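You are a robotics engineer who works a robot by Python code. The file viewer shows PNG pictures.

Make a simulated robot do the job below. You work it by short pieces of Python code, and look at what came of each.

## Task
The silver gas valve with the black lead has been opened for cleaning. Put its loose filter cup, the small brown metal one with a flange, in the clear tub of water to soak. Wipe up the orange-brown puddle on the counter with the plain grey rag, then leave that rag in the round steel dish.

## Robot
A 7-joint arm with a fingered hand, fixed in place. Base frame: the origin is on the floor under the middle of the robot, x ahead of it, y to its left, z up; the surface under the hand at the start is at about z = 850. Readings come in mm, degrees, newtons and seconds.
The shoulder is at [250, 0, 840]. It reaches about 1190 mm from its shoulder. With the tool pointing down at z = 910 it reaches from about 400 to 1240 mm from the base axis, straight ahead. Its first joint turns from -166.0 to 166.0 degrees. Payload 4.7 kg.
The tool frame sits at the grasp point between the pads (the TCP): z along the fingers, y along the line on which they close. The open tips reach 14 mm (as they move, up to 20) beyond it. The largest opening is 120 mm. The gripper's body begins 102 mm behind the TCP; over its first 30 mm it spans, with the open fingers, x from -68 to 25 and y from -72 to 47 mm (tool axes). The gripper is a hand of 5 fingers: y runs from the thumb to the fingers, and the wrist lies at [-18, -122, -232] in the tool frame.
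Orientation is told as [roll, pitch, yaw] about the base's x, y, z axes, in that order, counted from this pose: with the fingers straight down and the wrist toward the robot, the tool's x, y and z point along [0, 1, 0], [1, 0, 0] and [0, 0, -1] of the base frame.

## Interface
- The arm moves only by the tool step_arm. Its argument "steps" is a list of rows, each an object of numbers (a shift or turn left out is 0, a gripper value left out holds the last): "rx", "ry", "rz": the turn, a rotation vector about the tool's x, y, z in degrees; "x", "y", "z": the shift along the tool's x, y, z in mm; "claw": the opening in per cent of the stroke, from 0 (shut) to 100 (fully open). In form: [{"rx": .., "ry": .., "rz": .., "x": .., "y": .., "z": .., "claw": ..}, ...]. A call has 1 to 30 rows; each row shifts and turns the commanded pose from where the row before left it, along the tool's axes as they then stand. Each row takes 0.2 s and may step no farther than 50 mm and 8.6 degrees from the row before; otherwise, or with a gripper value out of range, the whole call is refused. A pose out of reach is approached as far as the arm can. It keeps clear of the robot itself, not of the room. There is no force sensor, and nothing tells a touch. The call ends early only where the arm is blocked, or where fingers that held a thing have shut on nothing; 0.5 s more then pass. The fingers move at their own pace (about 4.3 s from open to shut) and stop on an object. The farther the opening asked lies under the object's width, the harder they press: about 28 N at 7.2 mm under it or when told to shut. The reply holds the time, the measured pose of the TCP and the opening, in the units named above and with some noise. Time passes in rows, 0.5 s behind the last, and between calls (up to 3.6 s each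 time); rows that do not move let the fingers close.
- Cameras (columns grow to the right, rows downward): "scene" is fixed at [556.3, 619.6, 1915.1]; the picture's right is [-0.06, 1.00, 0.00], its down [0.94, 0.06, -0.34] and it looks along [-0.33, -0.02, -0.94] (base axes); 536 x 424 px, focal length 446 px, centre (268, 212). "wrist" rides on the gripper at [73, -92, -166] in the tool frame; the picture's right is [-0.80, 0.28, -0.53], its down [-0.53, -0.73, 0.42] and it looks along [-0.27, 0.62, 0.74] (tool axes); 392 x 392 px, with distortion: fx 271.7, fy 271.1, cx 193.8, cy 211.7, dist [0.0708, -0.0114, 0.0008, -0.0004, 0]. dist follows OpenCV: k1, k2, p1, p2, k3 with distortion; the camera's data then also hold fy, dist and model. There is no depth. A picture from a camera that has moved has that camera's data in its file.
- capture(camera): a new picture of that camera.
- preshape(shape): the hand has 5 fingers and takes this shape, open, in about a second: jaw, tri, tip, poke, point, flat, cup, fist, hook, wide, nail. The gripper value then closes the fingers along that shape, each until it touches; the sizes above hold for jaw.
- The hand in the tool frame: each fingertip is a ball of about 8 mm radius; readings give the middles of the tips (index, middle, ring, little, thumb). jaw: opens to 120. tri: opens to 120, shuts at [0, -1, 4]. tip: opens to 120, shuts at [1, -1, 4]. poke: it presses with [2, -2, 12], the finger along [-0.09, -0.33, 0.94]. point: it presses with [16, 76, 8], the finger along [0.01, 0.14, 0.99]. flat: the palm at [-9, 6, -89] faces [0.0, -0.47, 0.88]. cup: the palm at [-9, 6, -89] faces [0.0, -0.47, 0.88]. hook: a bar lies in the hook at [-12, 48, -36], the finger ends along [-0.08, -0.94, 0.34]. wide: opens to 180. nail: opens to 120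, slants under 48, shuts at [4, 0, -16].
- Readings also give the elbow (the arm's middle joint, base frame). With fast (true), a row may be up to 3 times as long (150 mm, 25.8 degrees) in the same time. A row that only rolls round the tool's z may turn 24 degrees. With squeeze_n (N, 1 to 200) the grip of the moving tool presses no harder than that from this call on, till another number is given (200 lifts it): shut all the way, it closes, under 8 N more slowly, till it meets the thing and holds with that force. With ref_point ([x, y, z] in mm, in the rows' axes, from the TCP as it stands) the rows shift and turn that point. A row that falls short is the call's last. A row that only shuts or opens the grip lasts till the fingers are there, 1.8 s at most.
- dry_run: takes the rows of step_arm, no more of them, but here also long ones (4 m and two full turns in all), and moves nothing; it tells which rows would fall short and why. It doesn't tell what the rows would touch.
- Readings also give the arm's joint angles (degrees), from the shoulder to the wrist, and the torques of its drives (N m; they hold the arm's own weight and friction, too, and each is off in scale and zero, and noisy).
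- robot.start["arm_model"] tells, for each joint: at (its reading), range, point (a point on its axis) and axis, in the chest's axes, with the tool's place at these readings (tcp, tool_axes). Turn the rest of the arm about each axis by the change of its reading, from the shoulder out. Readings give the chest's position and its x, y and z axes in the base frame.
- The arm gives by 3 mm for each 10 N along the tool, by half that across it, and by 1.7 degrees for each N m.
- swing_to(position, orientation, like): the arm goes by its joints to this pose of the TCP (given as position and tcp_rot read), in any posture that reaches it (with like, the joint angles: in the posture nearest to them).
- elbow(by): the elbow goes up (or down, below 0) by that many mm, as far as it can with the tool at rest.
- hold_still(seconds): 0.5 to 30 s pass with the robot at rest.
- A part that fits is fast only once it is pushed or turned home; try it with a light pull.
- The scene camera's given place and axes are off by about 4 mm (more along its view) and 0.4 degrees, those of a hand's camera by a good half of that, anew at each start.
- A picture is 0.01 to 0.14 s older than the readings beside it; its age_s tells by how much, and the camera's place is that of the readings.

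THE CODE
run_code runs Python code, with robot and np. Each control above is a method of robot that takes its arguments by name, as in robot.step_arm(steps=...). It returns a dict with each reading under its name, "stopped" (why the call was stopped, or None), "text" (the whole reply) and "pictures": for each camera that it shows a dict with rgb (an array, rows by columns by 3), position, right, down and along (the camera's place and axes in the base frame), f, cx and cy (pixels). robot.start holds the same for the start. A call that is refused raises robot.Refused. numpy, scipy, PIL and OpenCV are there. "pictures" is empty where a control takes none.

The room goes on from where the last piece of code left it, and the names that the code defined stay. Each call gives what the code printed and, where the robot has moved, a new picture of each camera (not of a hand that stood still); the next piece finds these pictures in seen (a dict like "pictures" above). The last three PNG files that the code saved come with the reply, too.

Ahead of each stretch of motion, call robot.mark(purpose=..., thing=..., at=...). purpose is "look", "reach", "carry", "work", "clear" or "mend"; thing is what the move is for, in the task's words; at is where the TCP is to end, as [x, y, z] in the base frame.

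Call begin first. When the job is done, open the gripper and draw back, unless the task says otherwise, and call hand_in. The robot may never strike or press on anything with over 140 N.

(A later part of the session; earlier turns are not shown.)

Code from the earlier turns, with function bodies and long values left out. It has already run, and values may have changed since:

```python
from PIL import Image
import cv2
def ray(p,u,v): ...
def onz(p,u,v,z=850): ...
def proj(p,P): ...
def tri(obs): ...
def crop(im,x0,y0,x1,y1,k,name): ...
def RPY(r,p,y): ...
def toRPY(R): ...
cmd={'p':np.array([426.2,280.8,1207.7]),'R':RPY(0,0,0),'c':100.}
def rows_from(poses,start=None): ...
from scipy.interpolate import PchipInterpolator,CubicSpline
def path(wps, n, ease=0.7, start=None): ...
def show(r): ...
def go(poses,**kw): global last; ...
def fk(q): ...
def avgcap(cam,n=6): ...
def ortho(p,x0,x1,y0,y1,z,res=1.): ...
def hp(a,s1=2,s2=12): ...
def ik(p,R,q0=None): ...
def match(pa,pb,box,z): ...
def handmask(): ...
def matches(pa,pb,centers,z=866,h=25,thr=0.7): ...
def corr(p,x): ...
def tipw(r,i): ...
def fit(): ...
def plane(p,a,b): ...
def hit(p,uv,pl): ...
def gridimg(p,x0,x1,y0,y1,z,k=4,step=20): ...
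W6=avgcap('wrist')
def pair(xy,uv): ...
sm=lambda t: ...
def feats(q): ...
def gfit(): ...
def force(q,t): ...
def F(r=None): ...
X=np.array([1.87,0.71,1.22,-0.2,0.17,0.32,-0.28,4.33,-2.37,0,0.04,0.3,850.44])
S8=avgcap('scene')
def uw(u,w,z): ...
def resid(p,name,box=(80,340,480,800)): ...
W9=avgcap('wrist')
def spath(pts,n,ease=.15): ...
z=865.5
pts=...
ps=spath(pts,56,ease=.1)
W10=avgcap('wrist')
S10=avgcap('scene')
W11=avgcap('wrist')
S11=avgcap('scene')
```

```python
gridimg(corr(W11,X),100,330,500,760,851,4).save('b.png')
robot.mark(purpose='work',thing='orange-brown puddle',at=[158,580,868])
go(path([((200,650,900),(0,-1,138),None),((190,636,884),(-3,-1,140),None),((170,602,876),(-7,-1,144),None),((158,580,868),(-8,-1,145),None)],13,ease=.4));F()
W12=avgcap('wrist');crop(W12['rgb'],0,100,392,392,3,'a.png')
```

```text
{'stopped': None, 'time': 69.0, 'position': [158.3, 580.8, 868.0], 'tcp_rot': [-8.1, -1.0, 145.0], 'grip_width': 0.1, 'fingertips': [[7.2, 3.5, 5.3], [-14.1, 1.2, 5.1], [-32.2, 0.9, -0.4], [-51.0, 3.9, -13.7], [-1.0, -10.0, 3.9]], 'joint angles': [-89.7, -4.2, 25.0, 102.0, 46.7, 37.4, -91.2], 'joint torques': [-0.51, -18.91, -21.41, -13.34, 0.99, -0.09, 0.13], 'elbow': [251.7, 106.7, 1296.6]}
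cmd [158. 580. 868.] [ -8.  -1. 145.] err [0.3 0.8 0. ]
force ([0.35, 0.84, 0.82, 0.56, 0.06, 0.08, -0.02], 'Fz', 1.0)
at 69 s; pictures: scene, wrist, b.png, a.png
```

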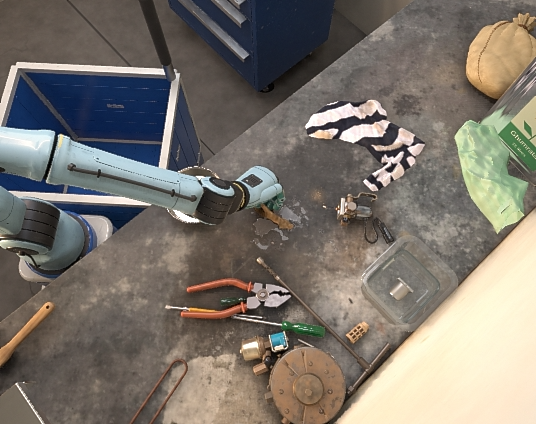

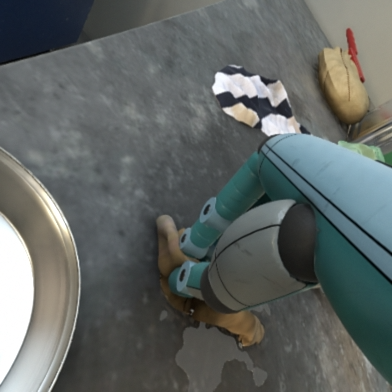

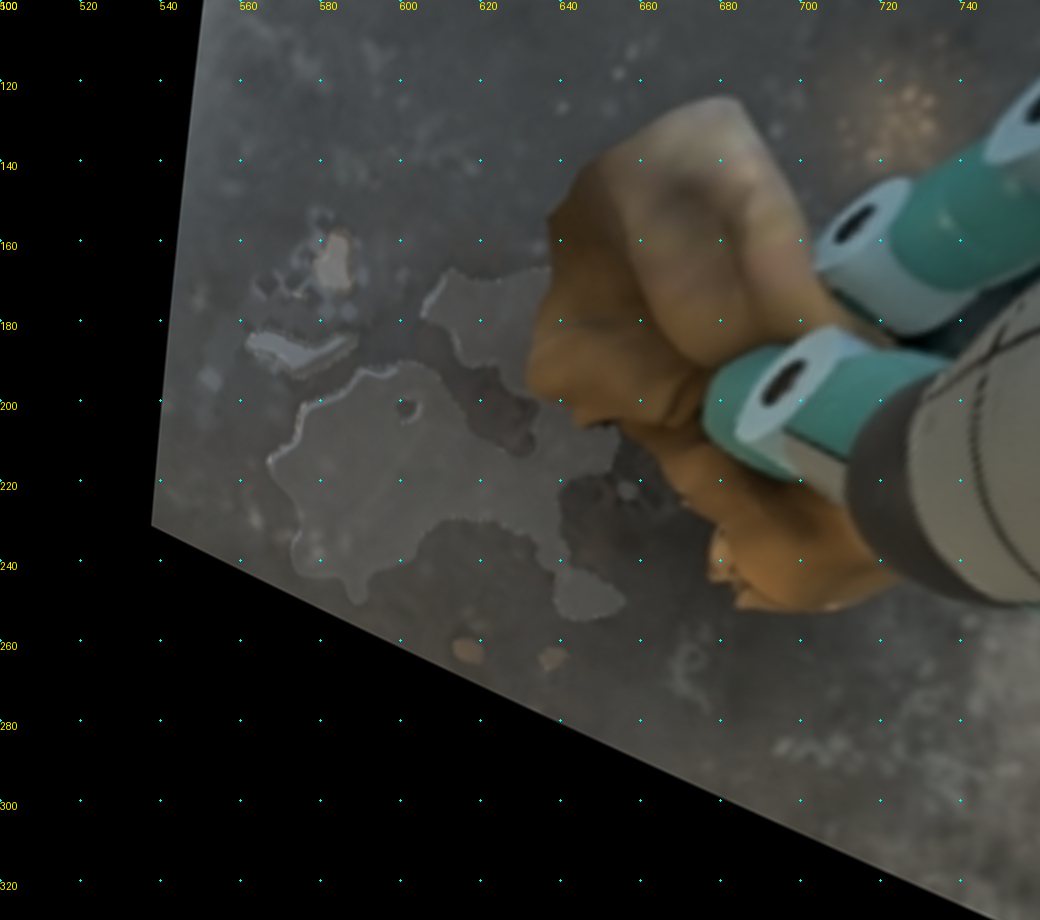

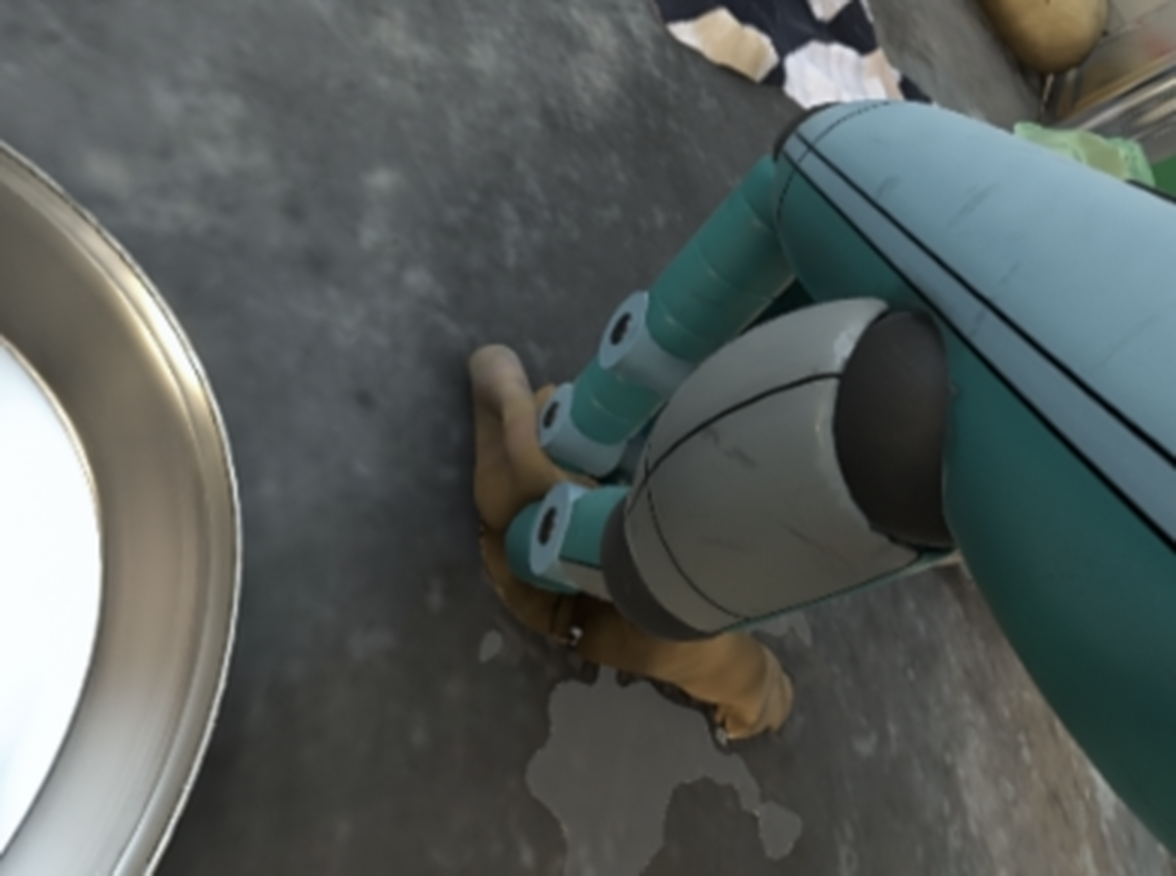

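```python
z=864.
pts=[(172,580,z,-8,-1,148),(200,585,z,-6,-1,152),(232,585,z,-5,-1,152),(262,592,z,-5,-1,145),(252,636,z,-5,-1,130),(205,680,z,-5,-1,122)]
robot.mark(purpose='work',thing='orange-brown puddle',at=list(pts[-1][:3]))
go(spath(pts,28));F()
W12=avgcap('wrist');gridimg(corr(W12,X),100,330,500,760,851,4).save('a.png');S12=avgcap('scene');gridimg(corr(S12,X),80,340,500,800,851,4).save('b.png')
```

```text
len 215.31271978870893
{'stopped': None, 'time': 75.0, 'position': [205.3, 680.2, 865.4], 'tcp_rot': [-5.1, -0.7, 122.1], 'grip_width': 0.1, 'fingertips': [[7.2, 3.5, 5.3], [-14.1, 1.2, 5.1], [-32.2, 0.9, -0.4], [-51.0, 3.9, -13.7], [-1.0, -10.0, 3.9]], 'joint angles': [-88.0, 6.7, 20.5, 93.1, 34.9, 29.6, -61.9], 'joint torques': [-2.53, -20.98, -20.53, -12.42, 0.83, -0.6, 0.19], 'elbow': [255.4, 175.3, 1279.2]}
cmd [205. 680. 864.] [ -5.  -1. 122.] err [0.3 0.2 1.4]
force ([-1.67, 4.6, 3.69, 2.05, 0.17, 0.16, 0.06], 'Fz', 4.4)
at 75 s; pictures: scene, wrist, a.png, b.png
```

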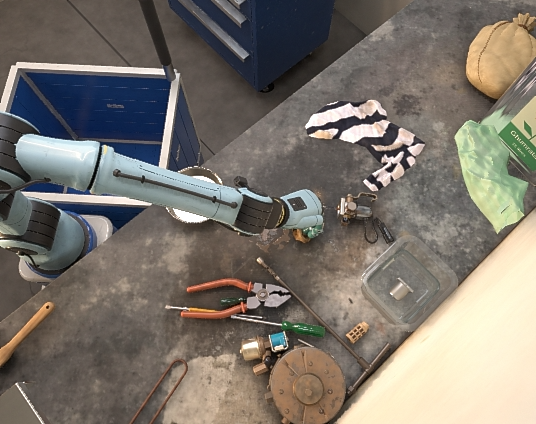

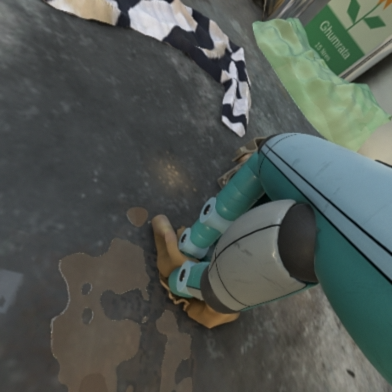

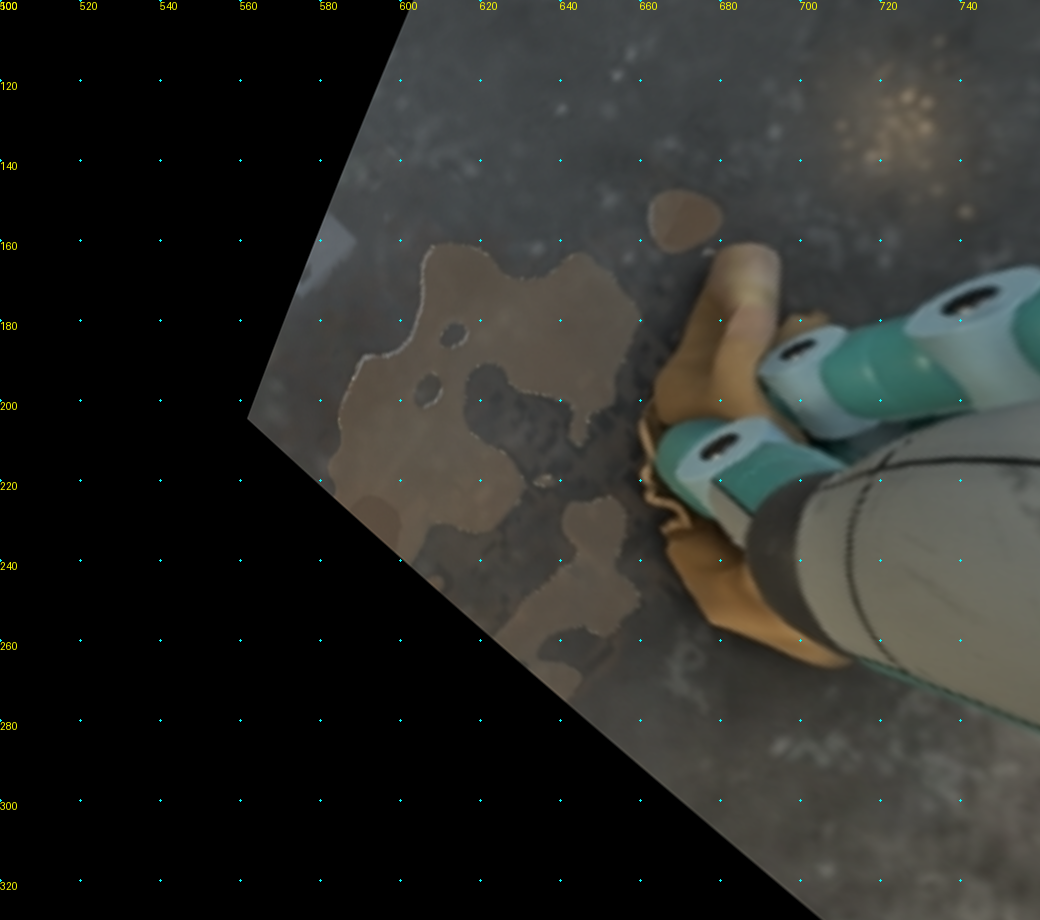

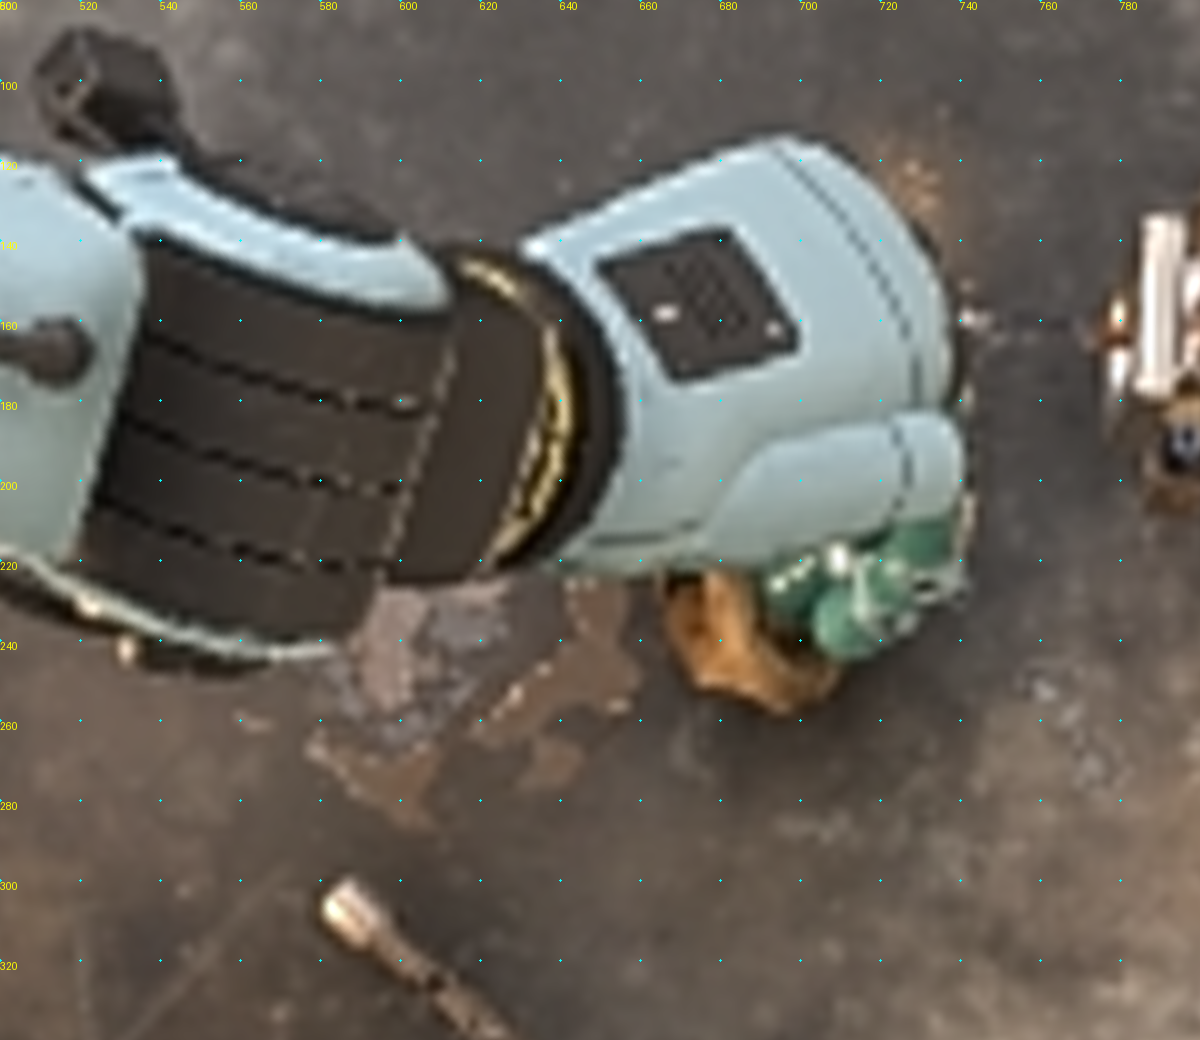

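```python
robot.mark(purpose='work',thing='orange-brown puddle',at=[176,628,869])
z=869.
pts=[(196,674,z,-3,-1,122),(182,655,z,0,-1,126),(176,628,z,0,-1,132)]
go(spath(pts,25,ease=.05),squeeze_n=9);F()
ims=[]
W13=avgcap('wrist');ims.append(np.array(gridimg(corr(W13,X),120,300,540,720,851,4)));S13=avgcap('scene')
last=robot.hold_still(seconds=4);F()
W14=avgcap('wrist');ims.append(np.array(gridimg(corr(W14,X),120,300,540,720,851,4)));S14=avgcap('scene')
Image.fromarray(np.hstack(ims)).save('a.png')
Image.fromarray(np.hstack([np.array(gridimg(corr(q,X),120,300,550,730,851,4)) for q in(S13,S14)])).save('b.png')
```

```text
len 63.17585610210354
{'stopped': None, 'time': 80.4, 'position': [175.8, 629.0, 867.2], 'tcp_rot': [0.1, -0.7, 131.9], 'grip_width': 0.1, 'fingertips': [[8.3, 1.8, 4.6], [-12.8, -0.1, 5.0], [-32.2, 0.9, -0.4], [-51.0, 3.9, -13.7], [0.7, -11.9, 3.7]], 'joint angles': [-87.6, 2.6, 23.0, 95.5, 43.5, 38.4, -74.3], 'joint torques': [-0.55, -22.59, -23.52, -13.89, 0.88, -0.3, 0.14], 'elbow': [256.7, 155.9, 1283.3]}
cmd [176. 628. 869.] [  0.  -1. 132.] err [-0.2  1.  -1.8]
force ([0.31, 0.89, 0.05, 0.27, -0.01, 0.03, 0.05], 'Fz', 0.4)
force ([0.09, 0.55, 0.19, 0.28, 0.01, 0.01, 0.02], 'Fz', 0.4)
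at 84 s; pictures: scene, wrist, a.png, b.png
```

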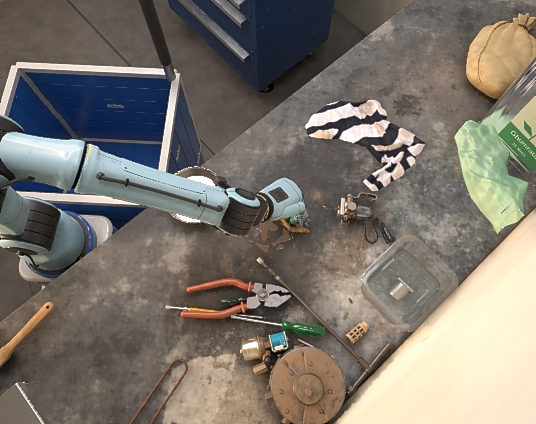

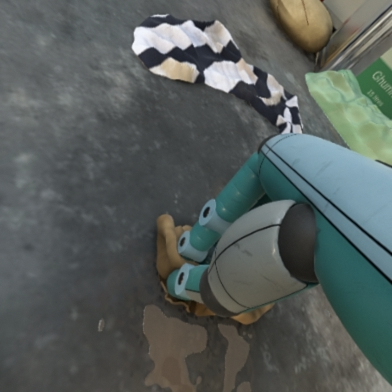

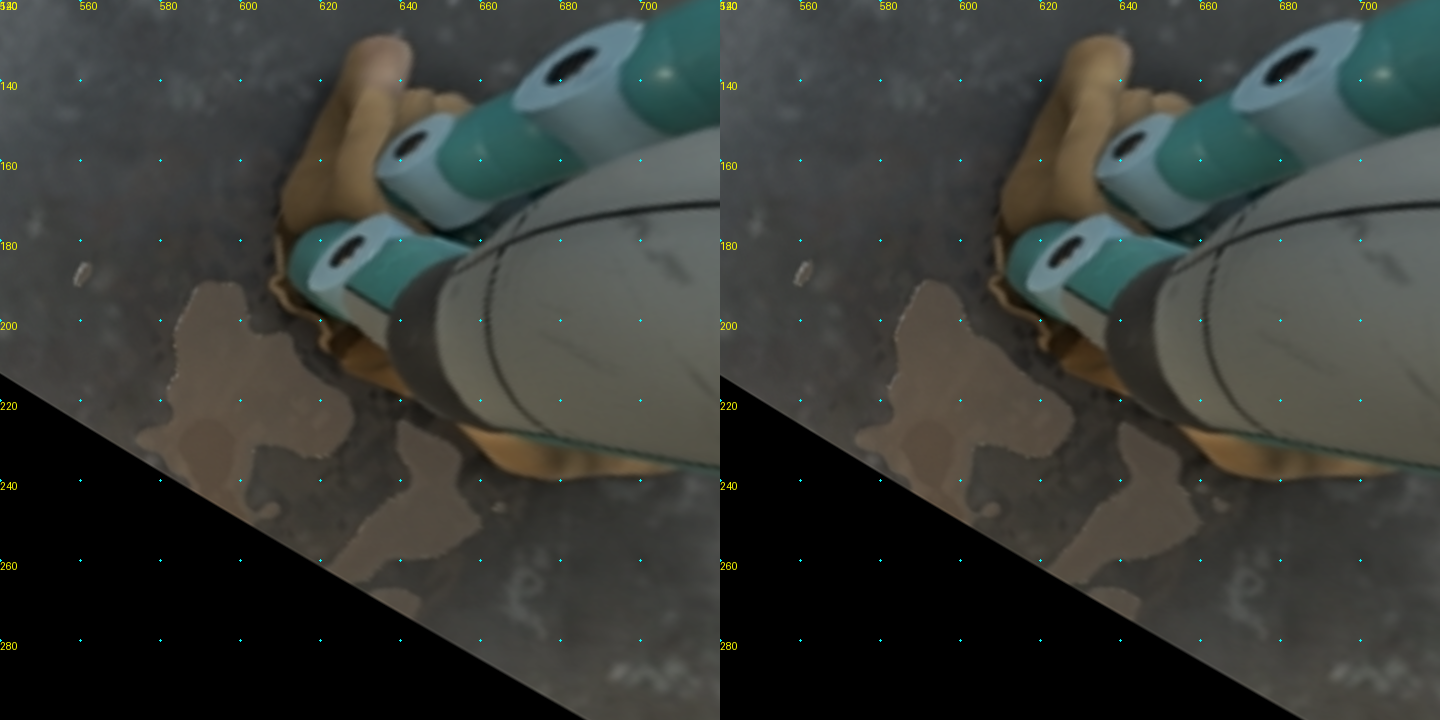

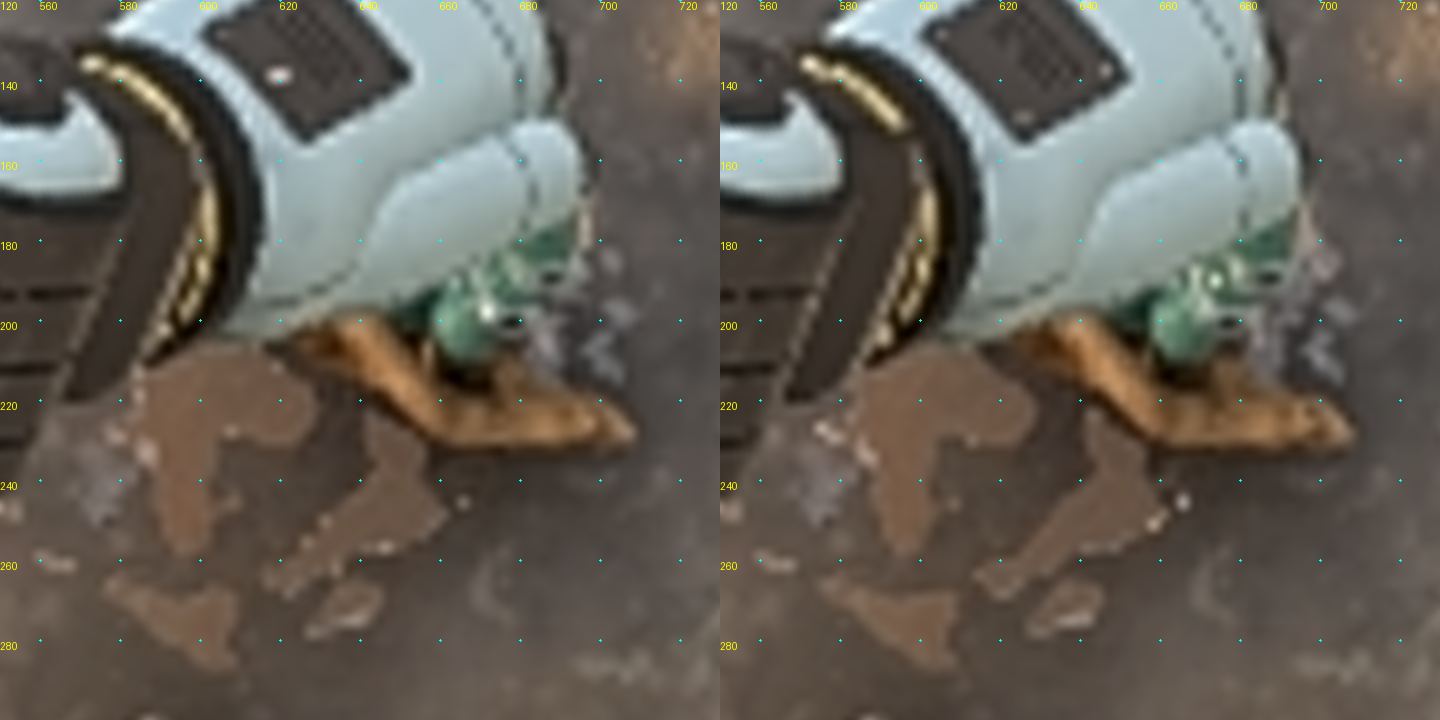

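```python
z=868.5
pts=[(192,598,z,0,-1,134),(220,586,z,0,-1,134),(248,584,z,0,-1,130),(267,590,z,0,-1,126),(264,620,z,0,-1,124),(243,645,z,0,-1,122),(215,660,z,0,-1,122)]
robot.mark(purpose='work',thing='orange-brown puddle',at=list(pts[-1][:3]))
ps=spath(pts,78,ease=.03)
go(ps[:26]);F();go(ps[26:52]);F()
S13=avgcap('scene');W13=avgcap('wrist')
go(ps[52:]);F()
W14=avgcap('wrist');S14=avgcap('scene')
Image.fromarray(np.hstack([np.array(gridimg(corr(q,X),120,320,540,730,851,4)) for q in(W13,W14)])).save('a.png')
Image.fromarray(np.hstack([np.array(gridimg(corr(q,X),120,320,540,730,851,4)) for q in(S13,S14)])).save('b.png')
```

```text
len 207.02700788223075
{'stopped': None, 'time': 90.0, 'position': [222.4, 584.2, 867.9], 'tcp_rot': [-0.3, -1.1, 133.8], 'grip_width': 0.1, 'fingertips': [[8.3, 1.8, 4.6], [-12.8, -0.1, 5.0], [-32.2, 0.9, -0.4], [-51.0, 3.9, -13.7], [0.7, -11.9, 3.7]], 'joint angles': [-81.8, -2.5, 25.1, 99.6, 46.4, 41.9, -83.3], 'joint torques': [-0.25, -20.22, -21.37, -12.93, 0.85, -0.17, 0.03], 'elbow': [269.4, 122.4, 1291.9]}
cmd [224.  585.2 868.5] [  0.   -1.  133.9] err [-1.6 -1.  -0.6]
force ([0.61, 0.55, 1.28, 0.98, -0.13, -0.05, -0.06], 'Fz', 1.9)
{'stopped': None, 'time': 95.6, 'position': [266.7, 615.1, 867.5], 'tcp_rot': [0.0, -1.0, 124.1], 'grip_width': 0.1, 'fingertips': [[7.7, 3.1, 4.8], [-12.7, 1.2, 4.4], [-32.2, 0.9, -0.4], [-51.0, 3.9, -13.7], [-0.9, -10.3, 4.8]], 'joint angles': [-78.9, 0.1, 24.4, 97.3, 44.7, 38.5, -76.2], 'joint torques': [-1.62, -20.61, -22.27, -13.8, 1.07, -0.42, 0.08], 'elbow': [278.4, 139.3, 1288.9]}
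cmd [266.  615.6 868.5] [  0.   -1.  124.2] err [ 0.7 -0.5 -1. ]
force ([-0.76, 1.66, 0.97, 0.27, 0.17, -0.14, -0.01], 'Fz', 0.8)
{'stopped': None, 'time': 101.1, 'position': [214.6, 660.1, 866.4], 'tcp_rot': [-0.1, -0.7, 122.2], 'grip_width': 0.1, 'fingertips': [[7.7, 3.1, 4.8], [-12.7, 1.2, 4.4], [-32.2, 0.9, -0.4], [-51.0, 3.9, -13.7], [-0.9, -10.3, 4.8]], 'joint angles': [-85.3, 4.9, 22.4, 93.1, 40.1, 34.6, -65.5], 'joint torques': [-1.74, -23.6, -23.81, -14.27, 0.88, -0.66, 0.16], 'elbow': [264.6, 172.3, 1280.1]}
cmd [215.  660.  868.5] [  0.  -1. 122.] err [-0.4  0.1 -2.1]
force ([-0.88, 1.26, 0.32, 0.09, 0.1, -0.12, 0.07], 'Fz', 0.2)
at 101 s; pictures: scene, wrist, a.png, b.png
```

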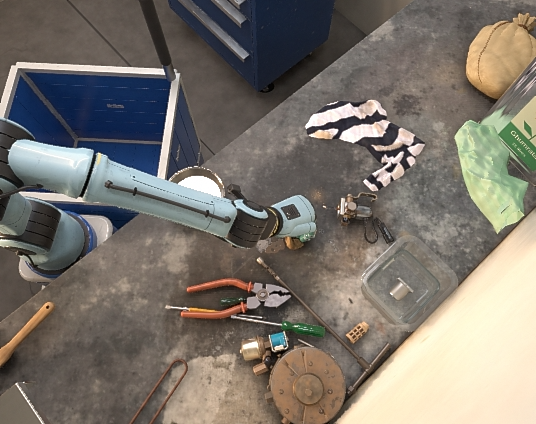

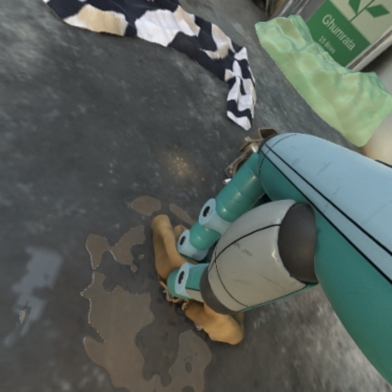

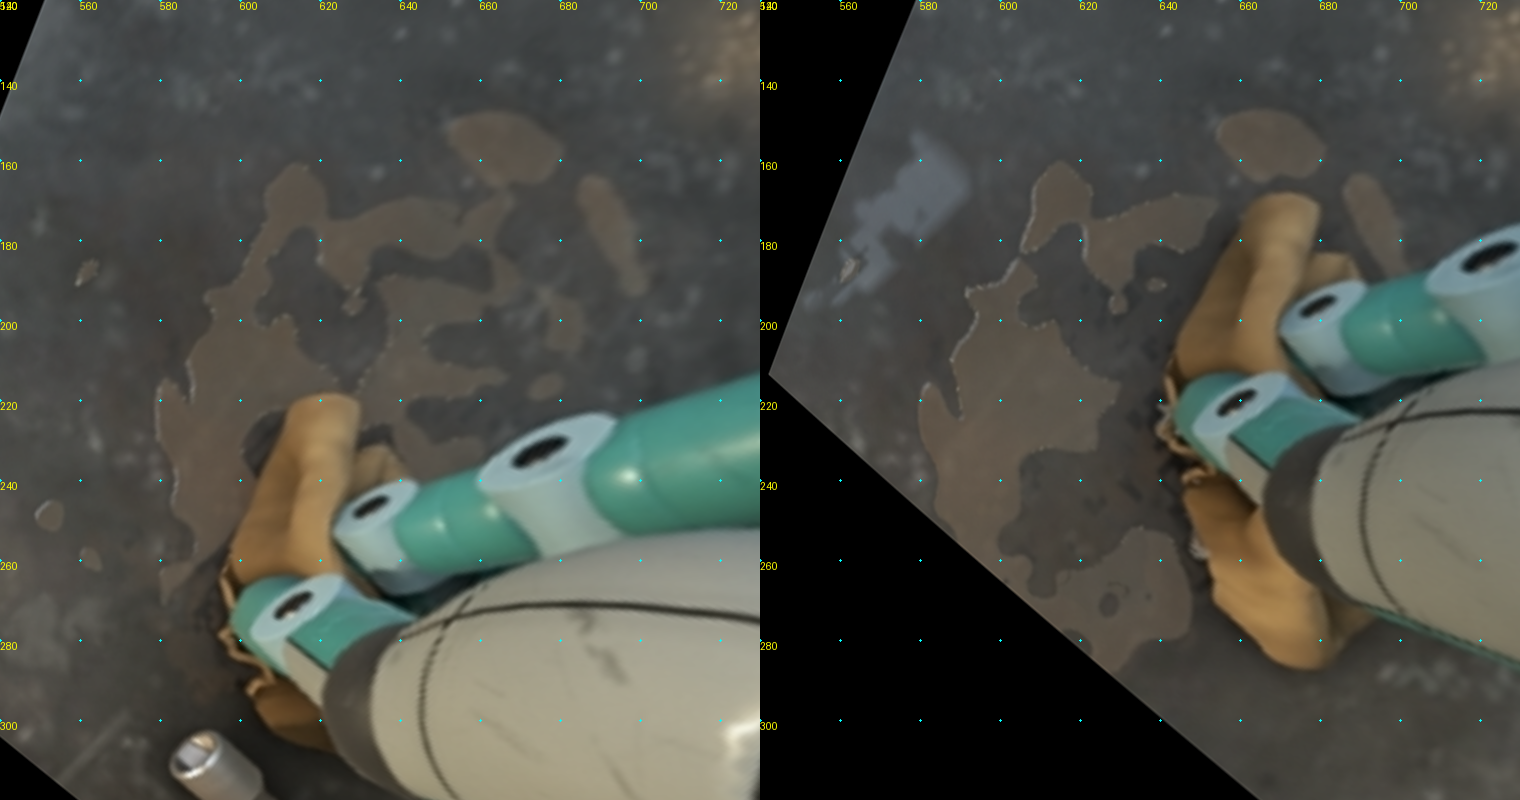

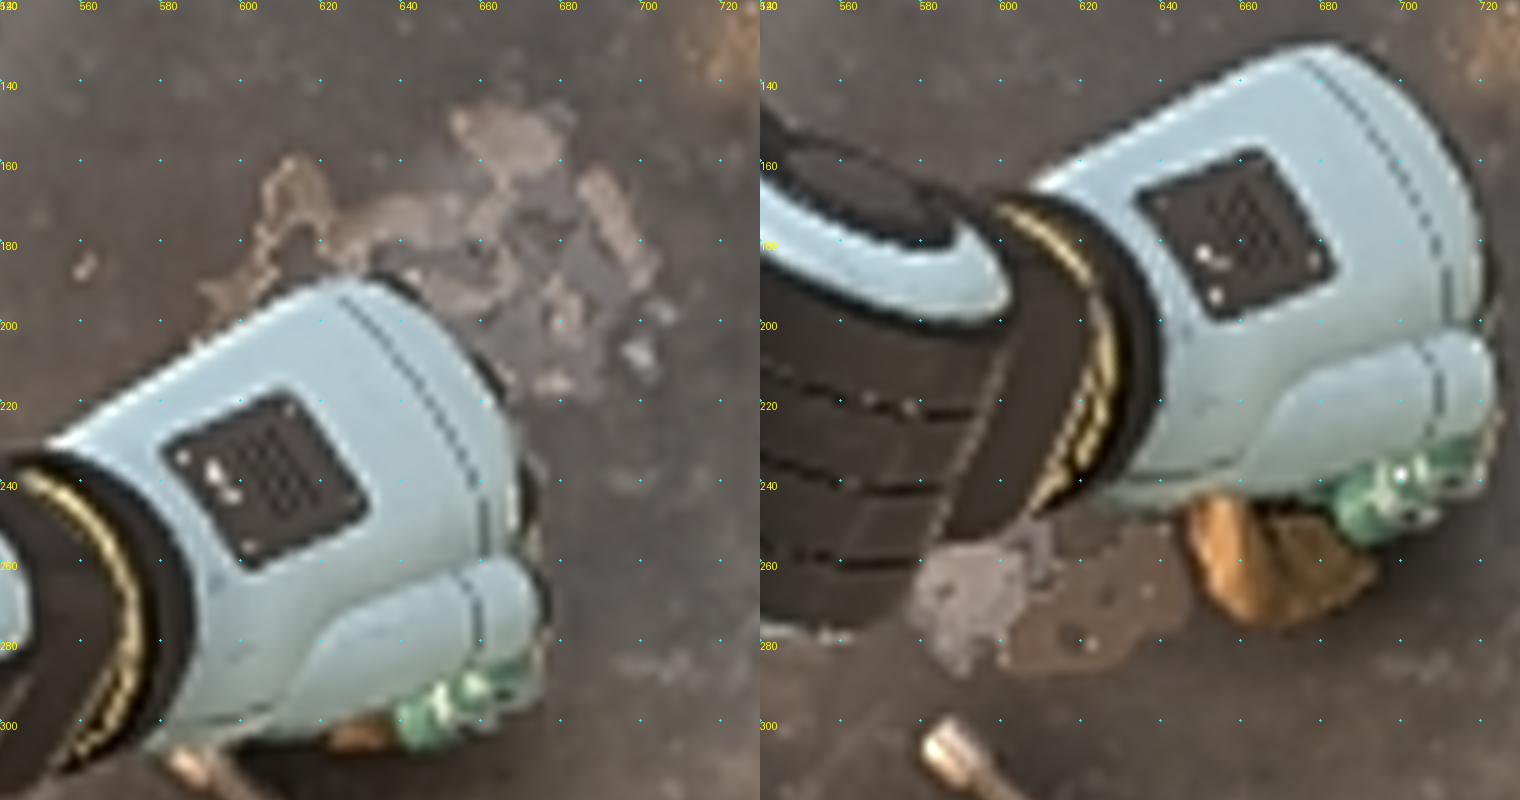

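```python
box=(120,300,540,720)
def lin(v):v=v/255.;return np.where(v<.04045,v/12.92,((v+.055)/1.055)**2.4)
top=[];bot=[]
for q in(W9,W11,W12,W13):
    a=ortho(corr(q,X),*box,851,.4).astype(float)
    top.append(np.clip((a-45)*4,0,255).astype(np.uint8))
    d=cv2.GaussianBlur(a[...,0]-a[...,2],(0,0),2)
    bot.append(np.repeat(np.clip(80+d*6,0,255).astype(np.uint8)[...,None],3,2))
Image.fromarray(np.vstack([np.hstack(top),np.hstack(bot)])).save('a.png')
crop(W14['rgb'],0,180,240,392,6,'b.png')
```

```text
at 101 s; pictures: a.png, b.png
```

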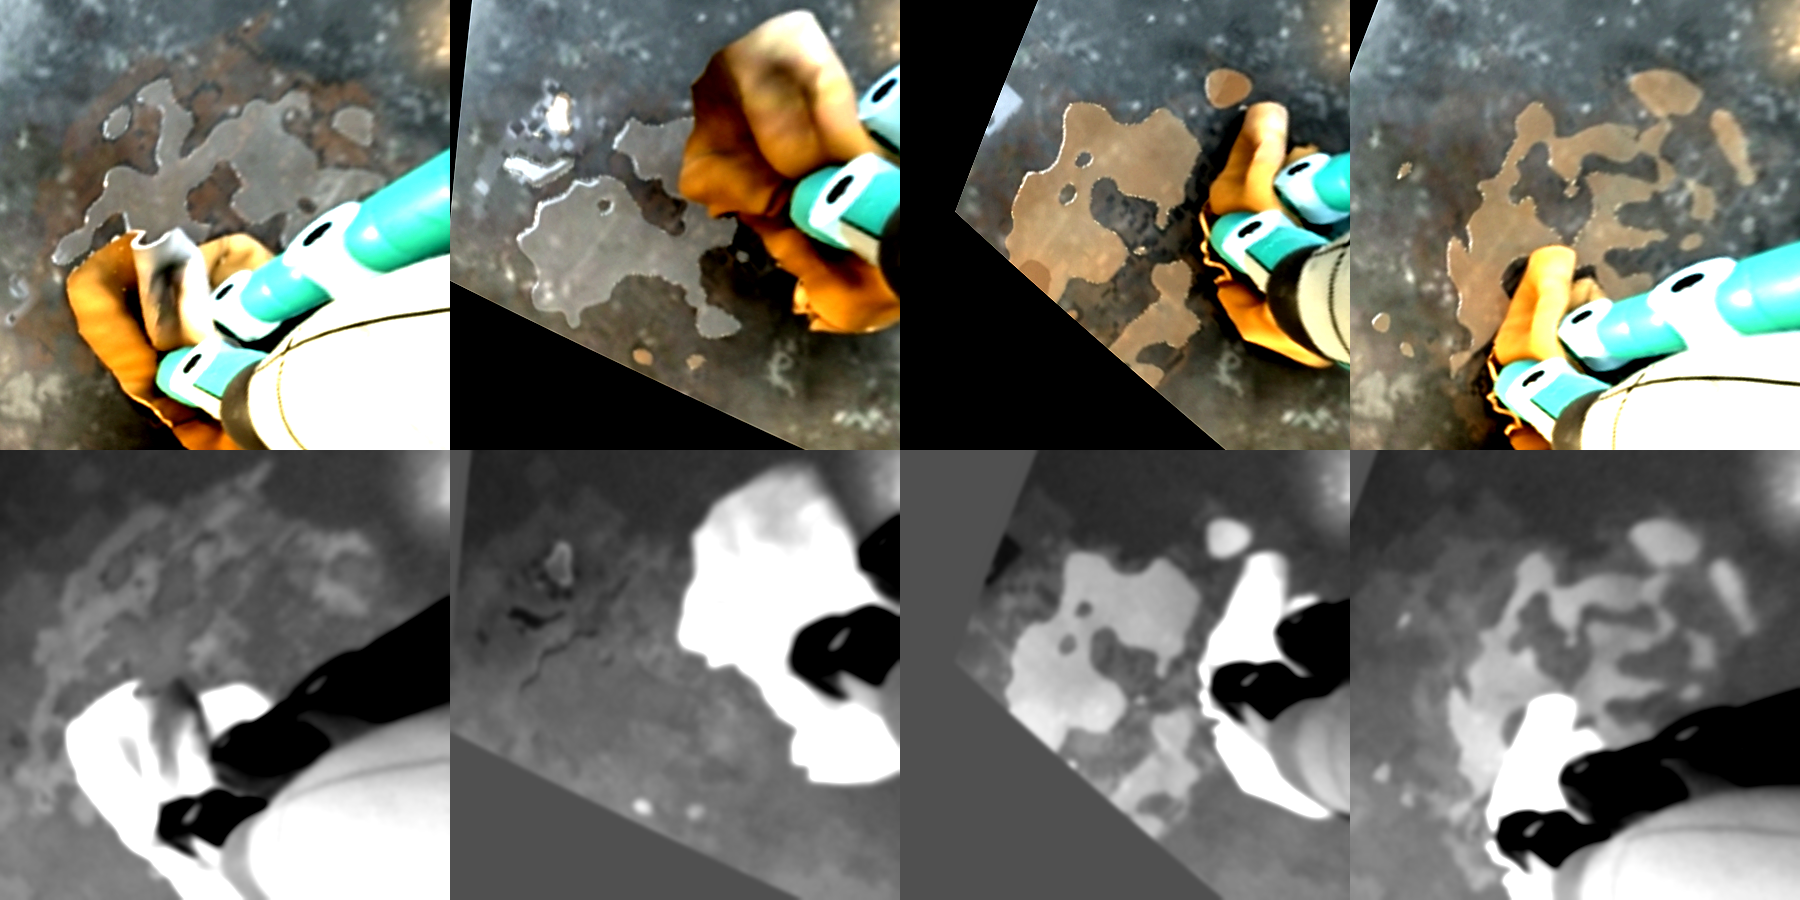

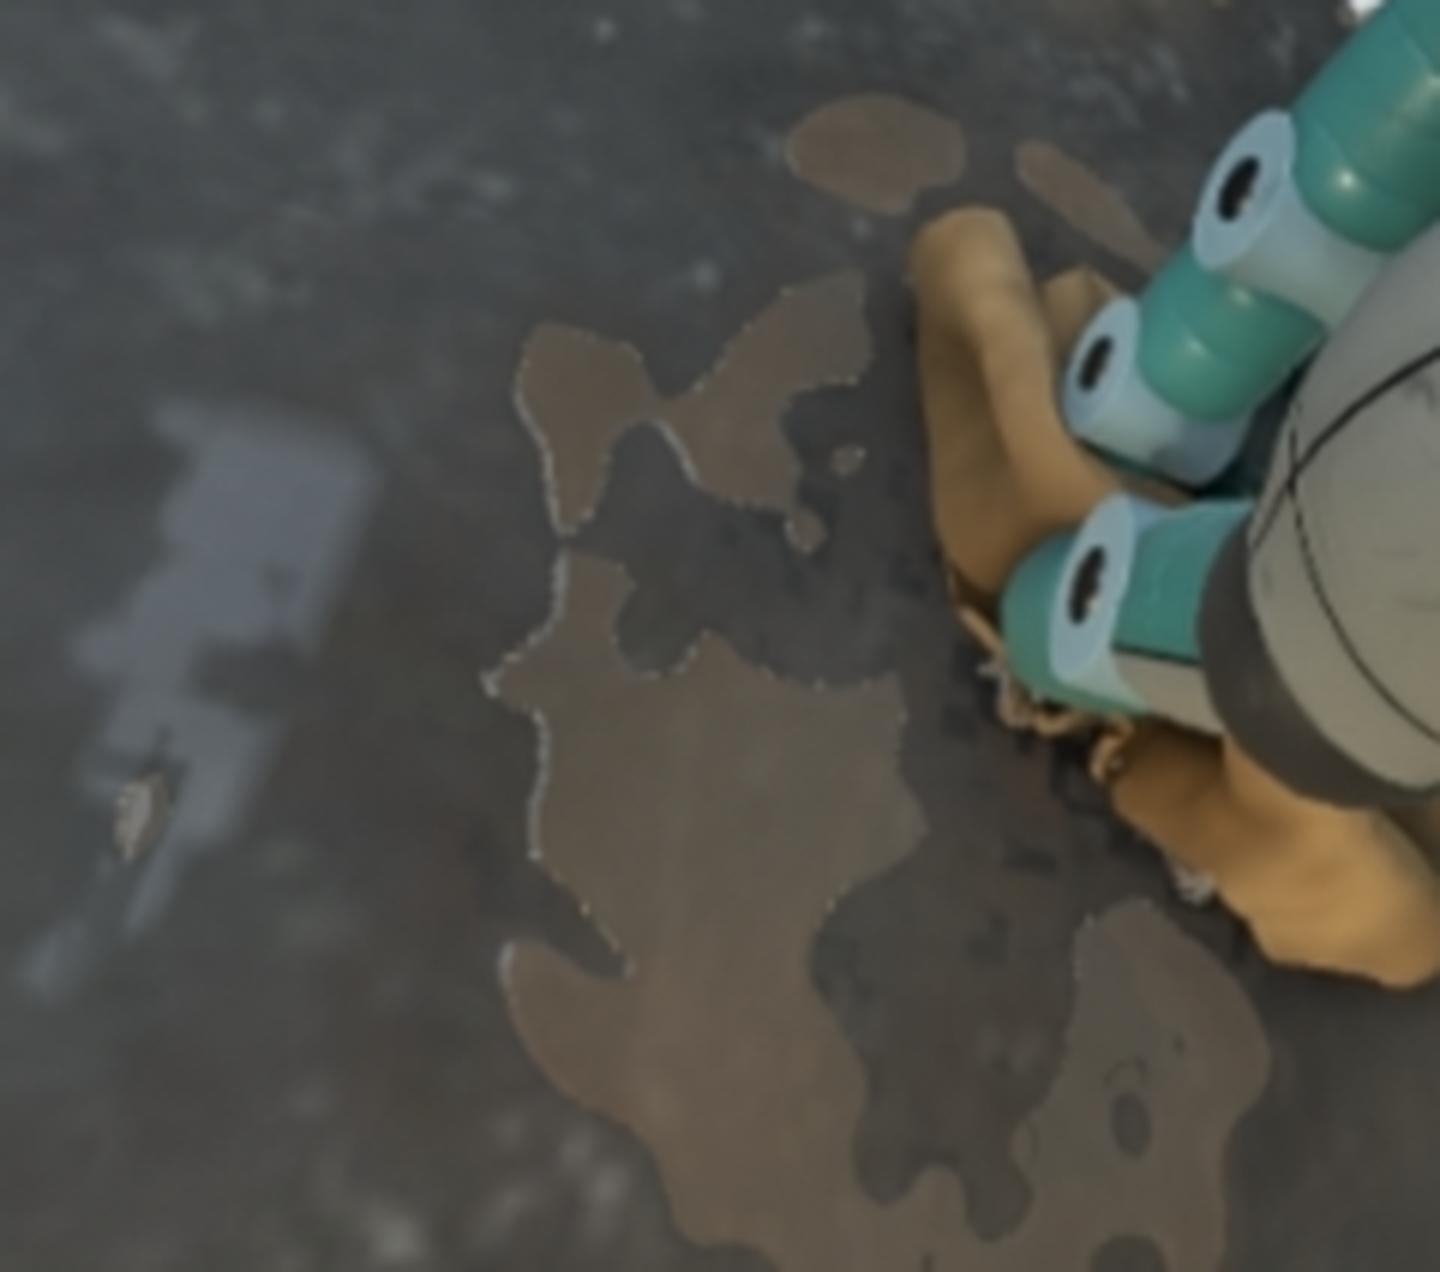

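```python
z=860.5
def P6(u,w,z,yaw=145,roll=0):return tuple(uw(u,w,z))+(roll,-1,yaw)
def run(ps,**kw):
    for i in range(0,len(ps),30):
        r=go(ps[i:i+30],**kw);F()
        if r['stopped']:break
def ppath(pts,v):
    wps=[(p[:3],p[3:],None) for p in pts]
    L=np.linalg.norm(np.diff(np.array([cmd['p']]+[p[:3] for p in pts]),axis=0),axis=1).sum()
    return path(wps,int(np.ceil(L/v/.2)),ease=.05)
pts=[P6(-22,22,863,130),P6(-42,-12,z,143),P6(-32,-23,z),P6(10,-23,z),P6(52,-22,z),P6(70,-10,z),P6(56,-3,z),P6(0,-4,z),P6(-58,-3,z),P6(-72,6,z)]
robot.mark(purpose='work',thing='orange-brown puddle',at=list(pts[-1][:3]))
run(ppath(pts,40),squeeze_n=25)
def view():
    global Wl,Sl
    Wl=avgcap('wrist');Sl=avgcap('scene')
    Image.fromarray(np.hstack([np.clip((np.array(gridimg(corr(q,X),110,320,530,730,851,4)).astype(int)-30)*2,0,255).astype(np.uint8) for q in(Wl,Sl)])).save('a.png')
view()
```

```text
{'stopped': None, 'time': 107.8, 'position': [227.5, 599.1, 864.7], 'tcp_rot': [0.0, -0.6, 145.1], 'grip_width': 0.1, 'fingertips': [[7.7, 3.1, 4.8], [-12.7, 1.2, 4.4], [-32.2, 0.9, -0.4], [-51.0, 3.9, -13.7], [-0.3, -10.5, 4.6]], 'joint angles': [-80.6, 3.0, 23.0, 95.2, 45.5, 50.5, -91.7], 'joint torques': [-3.71, -14.73, -14.89, -8.67, 1.01, -0.37, -0.02], 'elbow': [274.4, 155.3, 1284.8]}
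cmd [225.6 598.6 860.5] [  0.  -1. 145.] err [1.9 0.5 4.2]
force ([-2.85, 8.56, 8.34, 5.06, -0.1, -0.47, -0.11], 'Fz', 10.3)
{'stopped': None, 'time': 110.7, 'position': [140.2, 665.7, 864.7], 'tcp_rot': [0.1, -0.7, 145.1], 'grip_width': 0.1, 'fingertips': [[7.7, 3.1, 4.8], [-12.7, 1.2, 4.4], [-32.2, 0.9, -0.4], [-51.0, 3.9, -13.7], [-0.3, -10.5, 4.6]], 'joint angles': [-89.6, 10.6, 20.9, 87.1, 43.6, 47.0, -81.8], 'joint torques': [-2.08, -17.61, -17.0, -10.15, 0.62, -1.24, -0.17], 'elbow': [252.0, 207.3, 1265.2]}
cmd [141.4 666.  860.5] [  0.  -1. 145.] err [-1.2 -0.3  4.2]
force ([-1.22, 9.93, 7.82, 4.03, -0.43, -1.1, -0.26], 'Fz', 10.4)
at 111 s; pictures: scene, wrist, a.png
```

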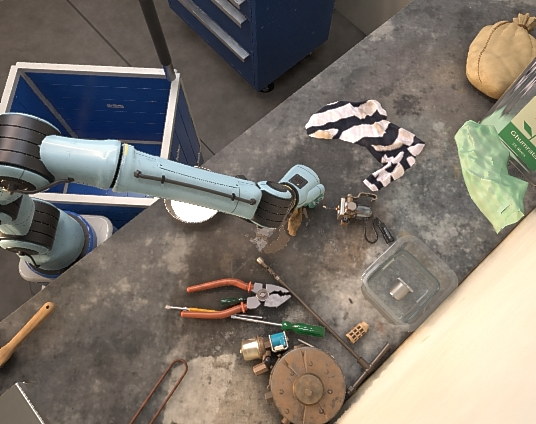

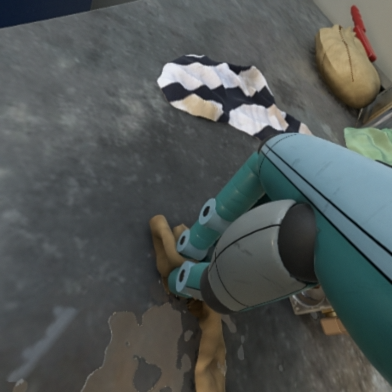

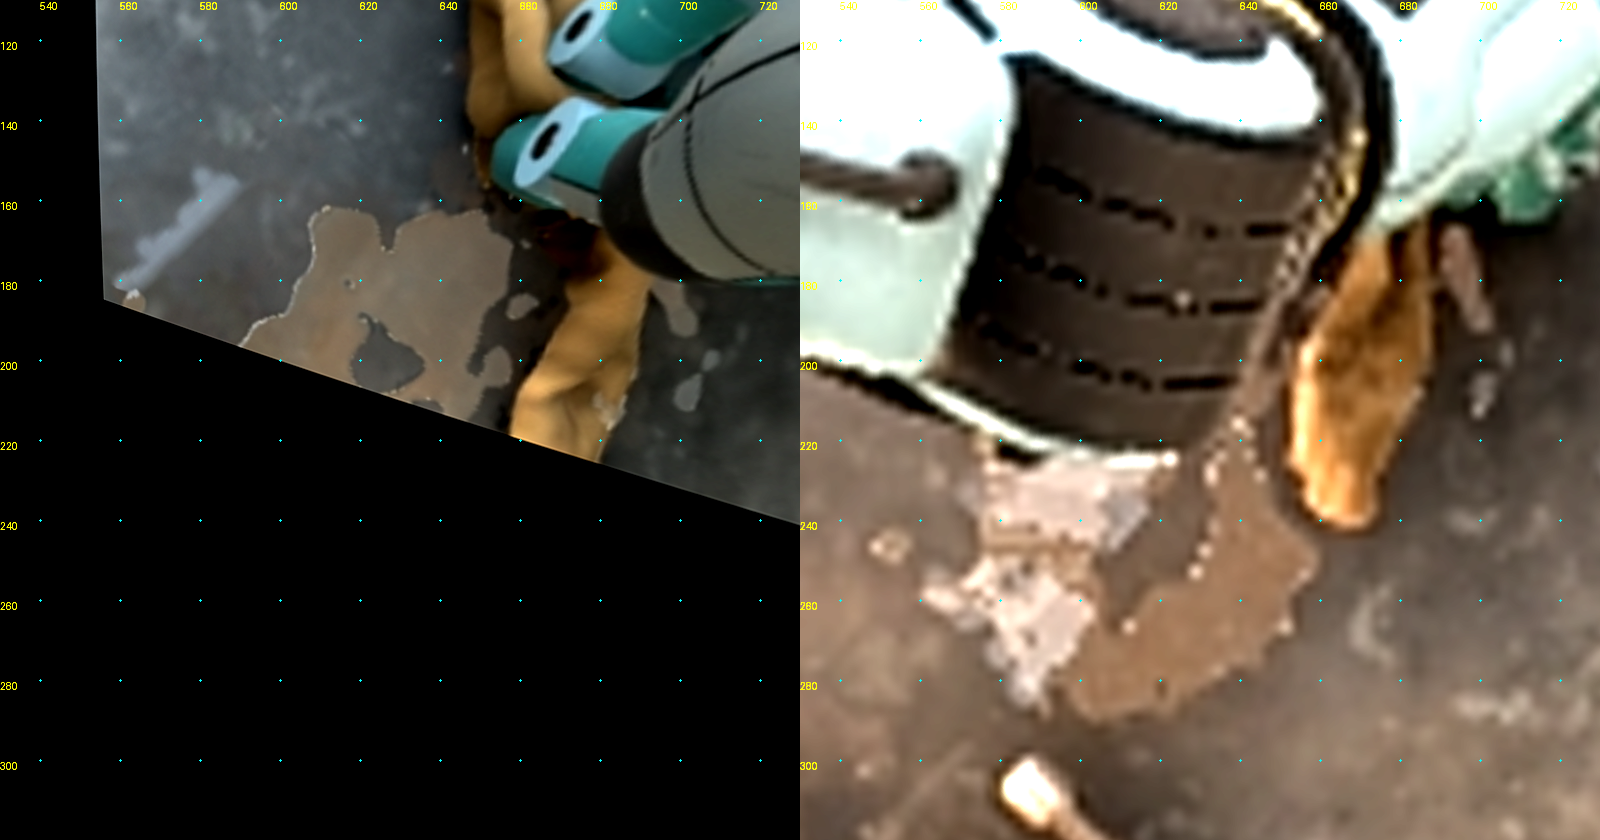

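```python
def col(p,x,y,h=3):return ortho(corr(p,X),x-h,x+h,y-h,y+h,851,.5).reshape(-1,3).mean(0)
W15=Wl;S15=Sl
for n,q in[('75',W12),('95',W13),('101',W14),('111',W15)]:
    for (x,y),(a,b) in[((168,613),(165,598)),((175,642),(155,632)),((195,603),(198,625))]:
        c=col(q,x,y);c0=col(q,a,b);l=lin(c)/lin(c0)
        print(n,(x,y),c,c0,np.round(l,2).tolist(),round(l[0]-l[2],2))
print('puddle',col(W6,222,600),col(W6,255,600),lin(col(W6,222,600))/lin(col(W6,255,600)))
print('scene puddle',col(S8,200,620),col(S8,200,690),col(S8,270,630),'patch',col(S15,268,632),col(S15,243,620),col(S14,272,628))
gridimg(corr(W6,X),170,270,550,650,851,8).save('a.png')
for y in range(570,600,2):print(y,col(W6,215,y,1))
for n,q,uv in[('45',W9,(130,255)),('45',W9,(200,315)),('63',W10,(135,265)),('66',W11,(195,322)),('75',W12,(210,320)),('101',W14,(225,330)),('111',W15,(210,360)),('111',W15,(160,240))]:
    c=q['rgb'][uv[1]-2:uv[1]+3,uv[0]-2:uv[0]+3].reshape(-1,3).mean(0);print(n,c,np.round(lin(c)/lin(c)[0],2).tolist())
```

```text
75 (168, 613) [86.6 79.2 69.7] [72.2 74.1 74.7] [1.45, 1.14, 0.87] 0.58
75 (175, 642) [87.3 80.5 71.9] [63.7 67.9 69.4] [1.89, 1.41, 1.07] 0.82
75 (195, 603) [87.5 80.7 72. ] [65.3 65.1 63.4] [1.81, 1.54, 1.29] 0.52
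95 (168, 613) [88.5 81.7 72.5] [73.5 74.9 74.6] [1.46, 1.19, 0.95] 0.52
95 (175, 642) [87.2 82.  73.8] [66.9 70.6 71.1] [1.71, 1.35, 1.08] 0.64
95 (195, 603) [84.8 79.2 71.1] [69.  68.  64.9] [1.52, 1.36, 1.2] 0.32
101 (168, 613) [87.4 80.4 71. ] [73.1 75.6 76.2] [1.44, 1.13, 0.87] 0.58
101 (175, 642) [83.9 78.4 70.5] [65.4 69.5 70.8] [1.65, 1.27, 0.99] 0.66
101 (195, 603) [84.5 79.2 71.4] [60.7 61.4 60.5] [1.94, 1.66, 1.39] 0.55
111 (168, 613) [86.9 81.2 73. ] [74.9 77.2 77.8] [1.36, 1.11, 0.88] 0.48
111 (175, 642) [84.8 79.7 72. ] [56.5 60.  61.2] [2.25, 1.76, 1.38] 0.87
111 (195, 603) [90.8 83.9 74.6] [66.8 66.4 63.9] [1.87, 1.6, 1.36] 0.51
puddle [126.   90.2  57.3] [66.6 64.1 59.4] [3.8 2.  0.9]
scene puddle [171.1 108.9  61.8] [79.2 73.4 69.1] [90.  80.3 73.1] patch [111.2  91.   75. ] [91.2 78.8 68.8] [105.   86.3  72.1]
570 [58.3 55.8 53.4]
572 [56.9 54.7 50.9]
574 [56.1 55.4 50.4]
576 [58.2 56.  51.6]
578 [67.5 61.1 52.6]
580 [96.1 78.1 61.8]
582 [111.6  85.   61.4]
584 [118.7  86.9  59.4]
586 [120.9  87.2  57.2]
588 [122.8  88.8  56.9]
590 [123.8  89.   56.3]
592 [125.4  89.9  57. ]
594 [126.   90.5  57. ]
596 [126.9  90.9  57. ]
598 [127.4  91.   57. ]
45 [129.2  99.1  63.1] [1.0, 0.57, 0.23]
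45 [94.6 67.6 35.7] [1.0, 0.5, 0.15]
63 [86.7 70.6 47.8] [1.0, 0.66, 0.31]
66 [120.1  86.   47. ] [1.0, 0.49, 0.15]
75 [124.3  91.4  53.6] [1.0, 0.52, 0.18]
101 [168.9 132.2  79.5] [1.0, 0.58, 0.2]
111 [92.2 74.6 50.8] [1.0, 0.65, 0.31]
111 [60.4 47.6 30. ] [1.0, 0.64, 0.28]
at 111 s; pictures: a.png
```

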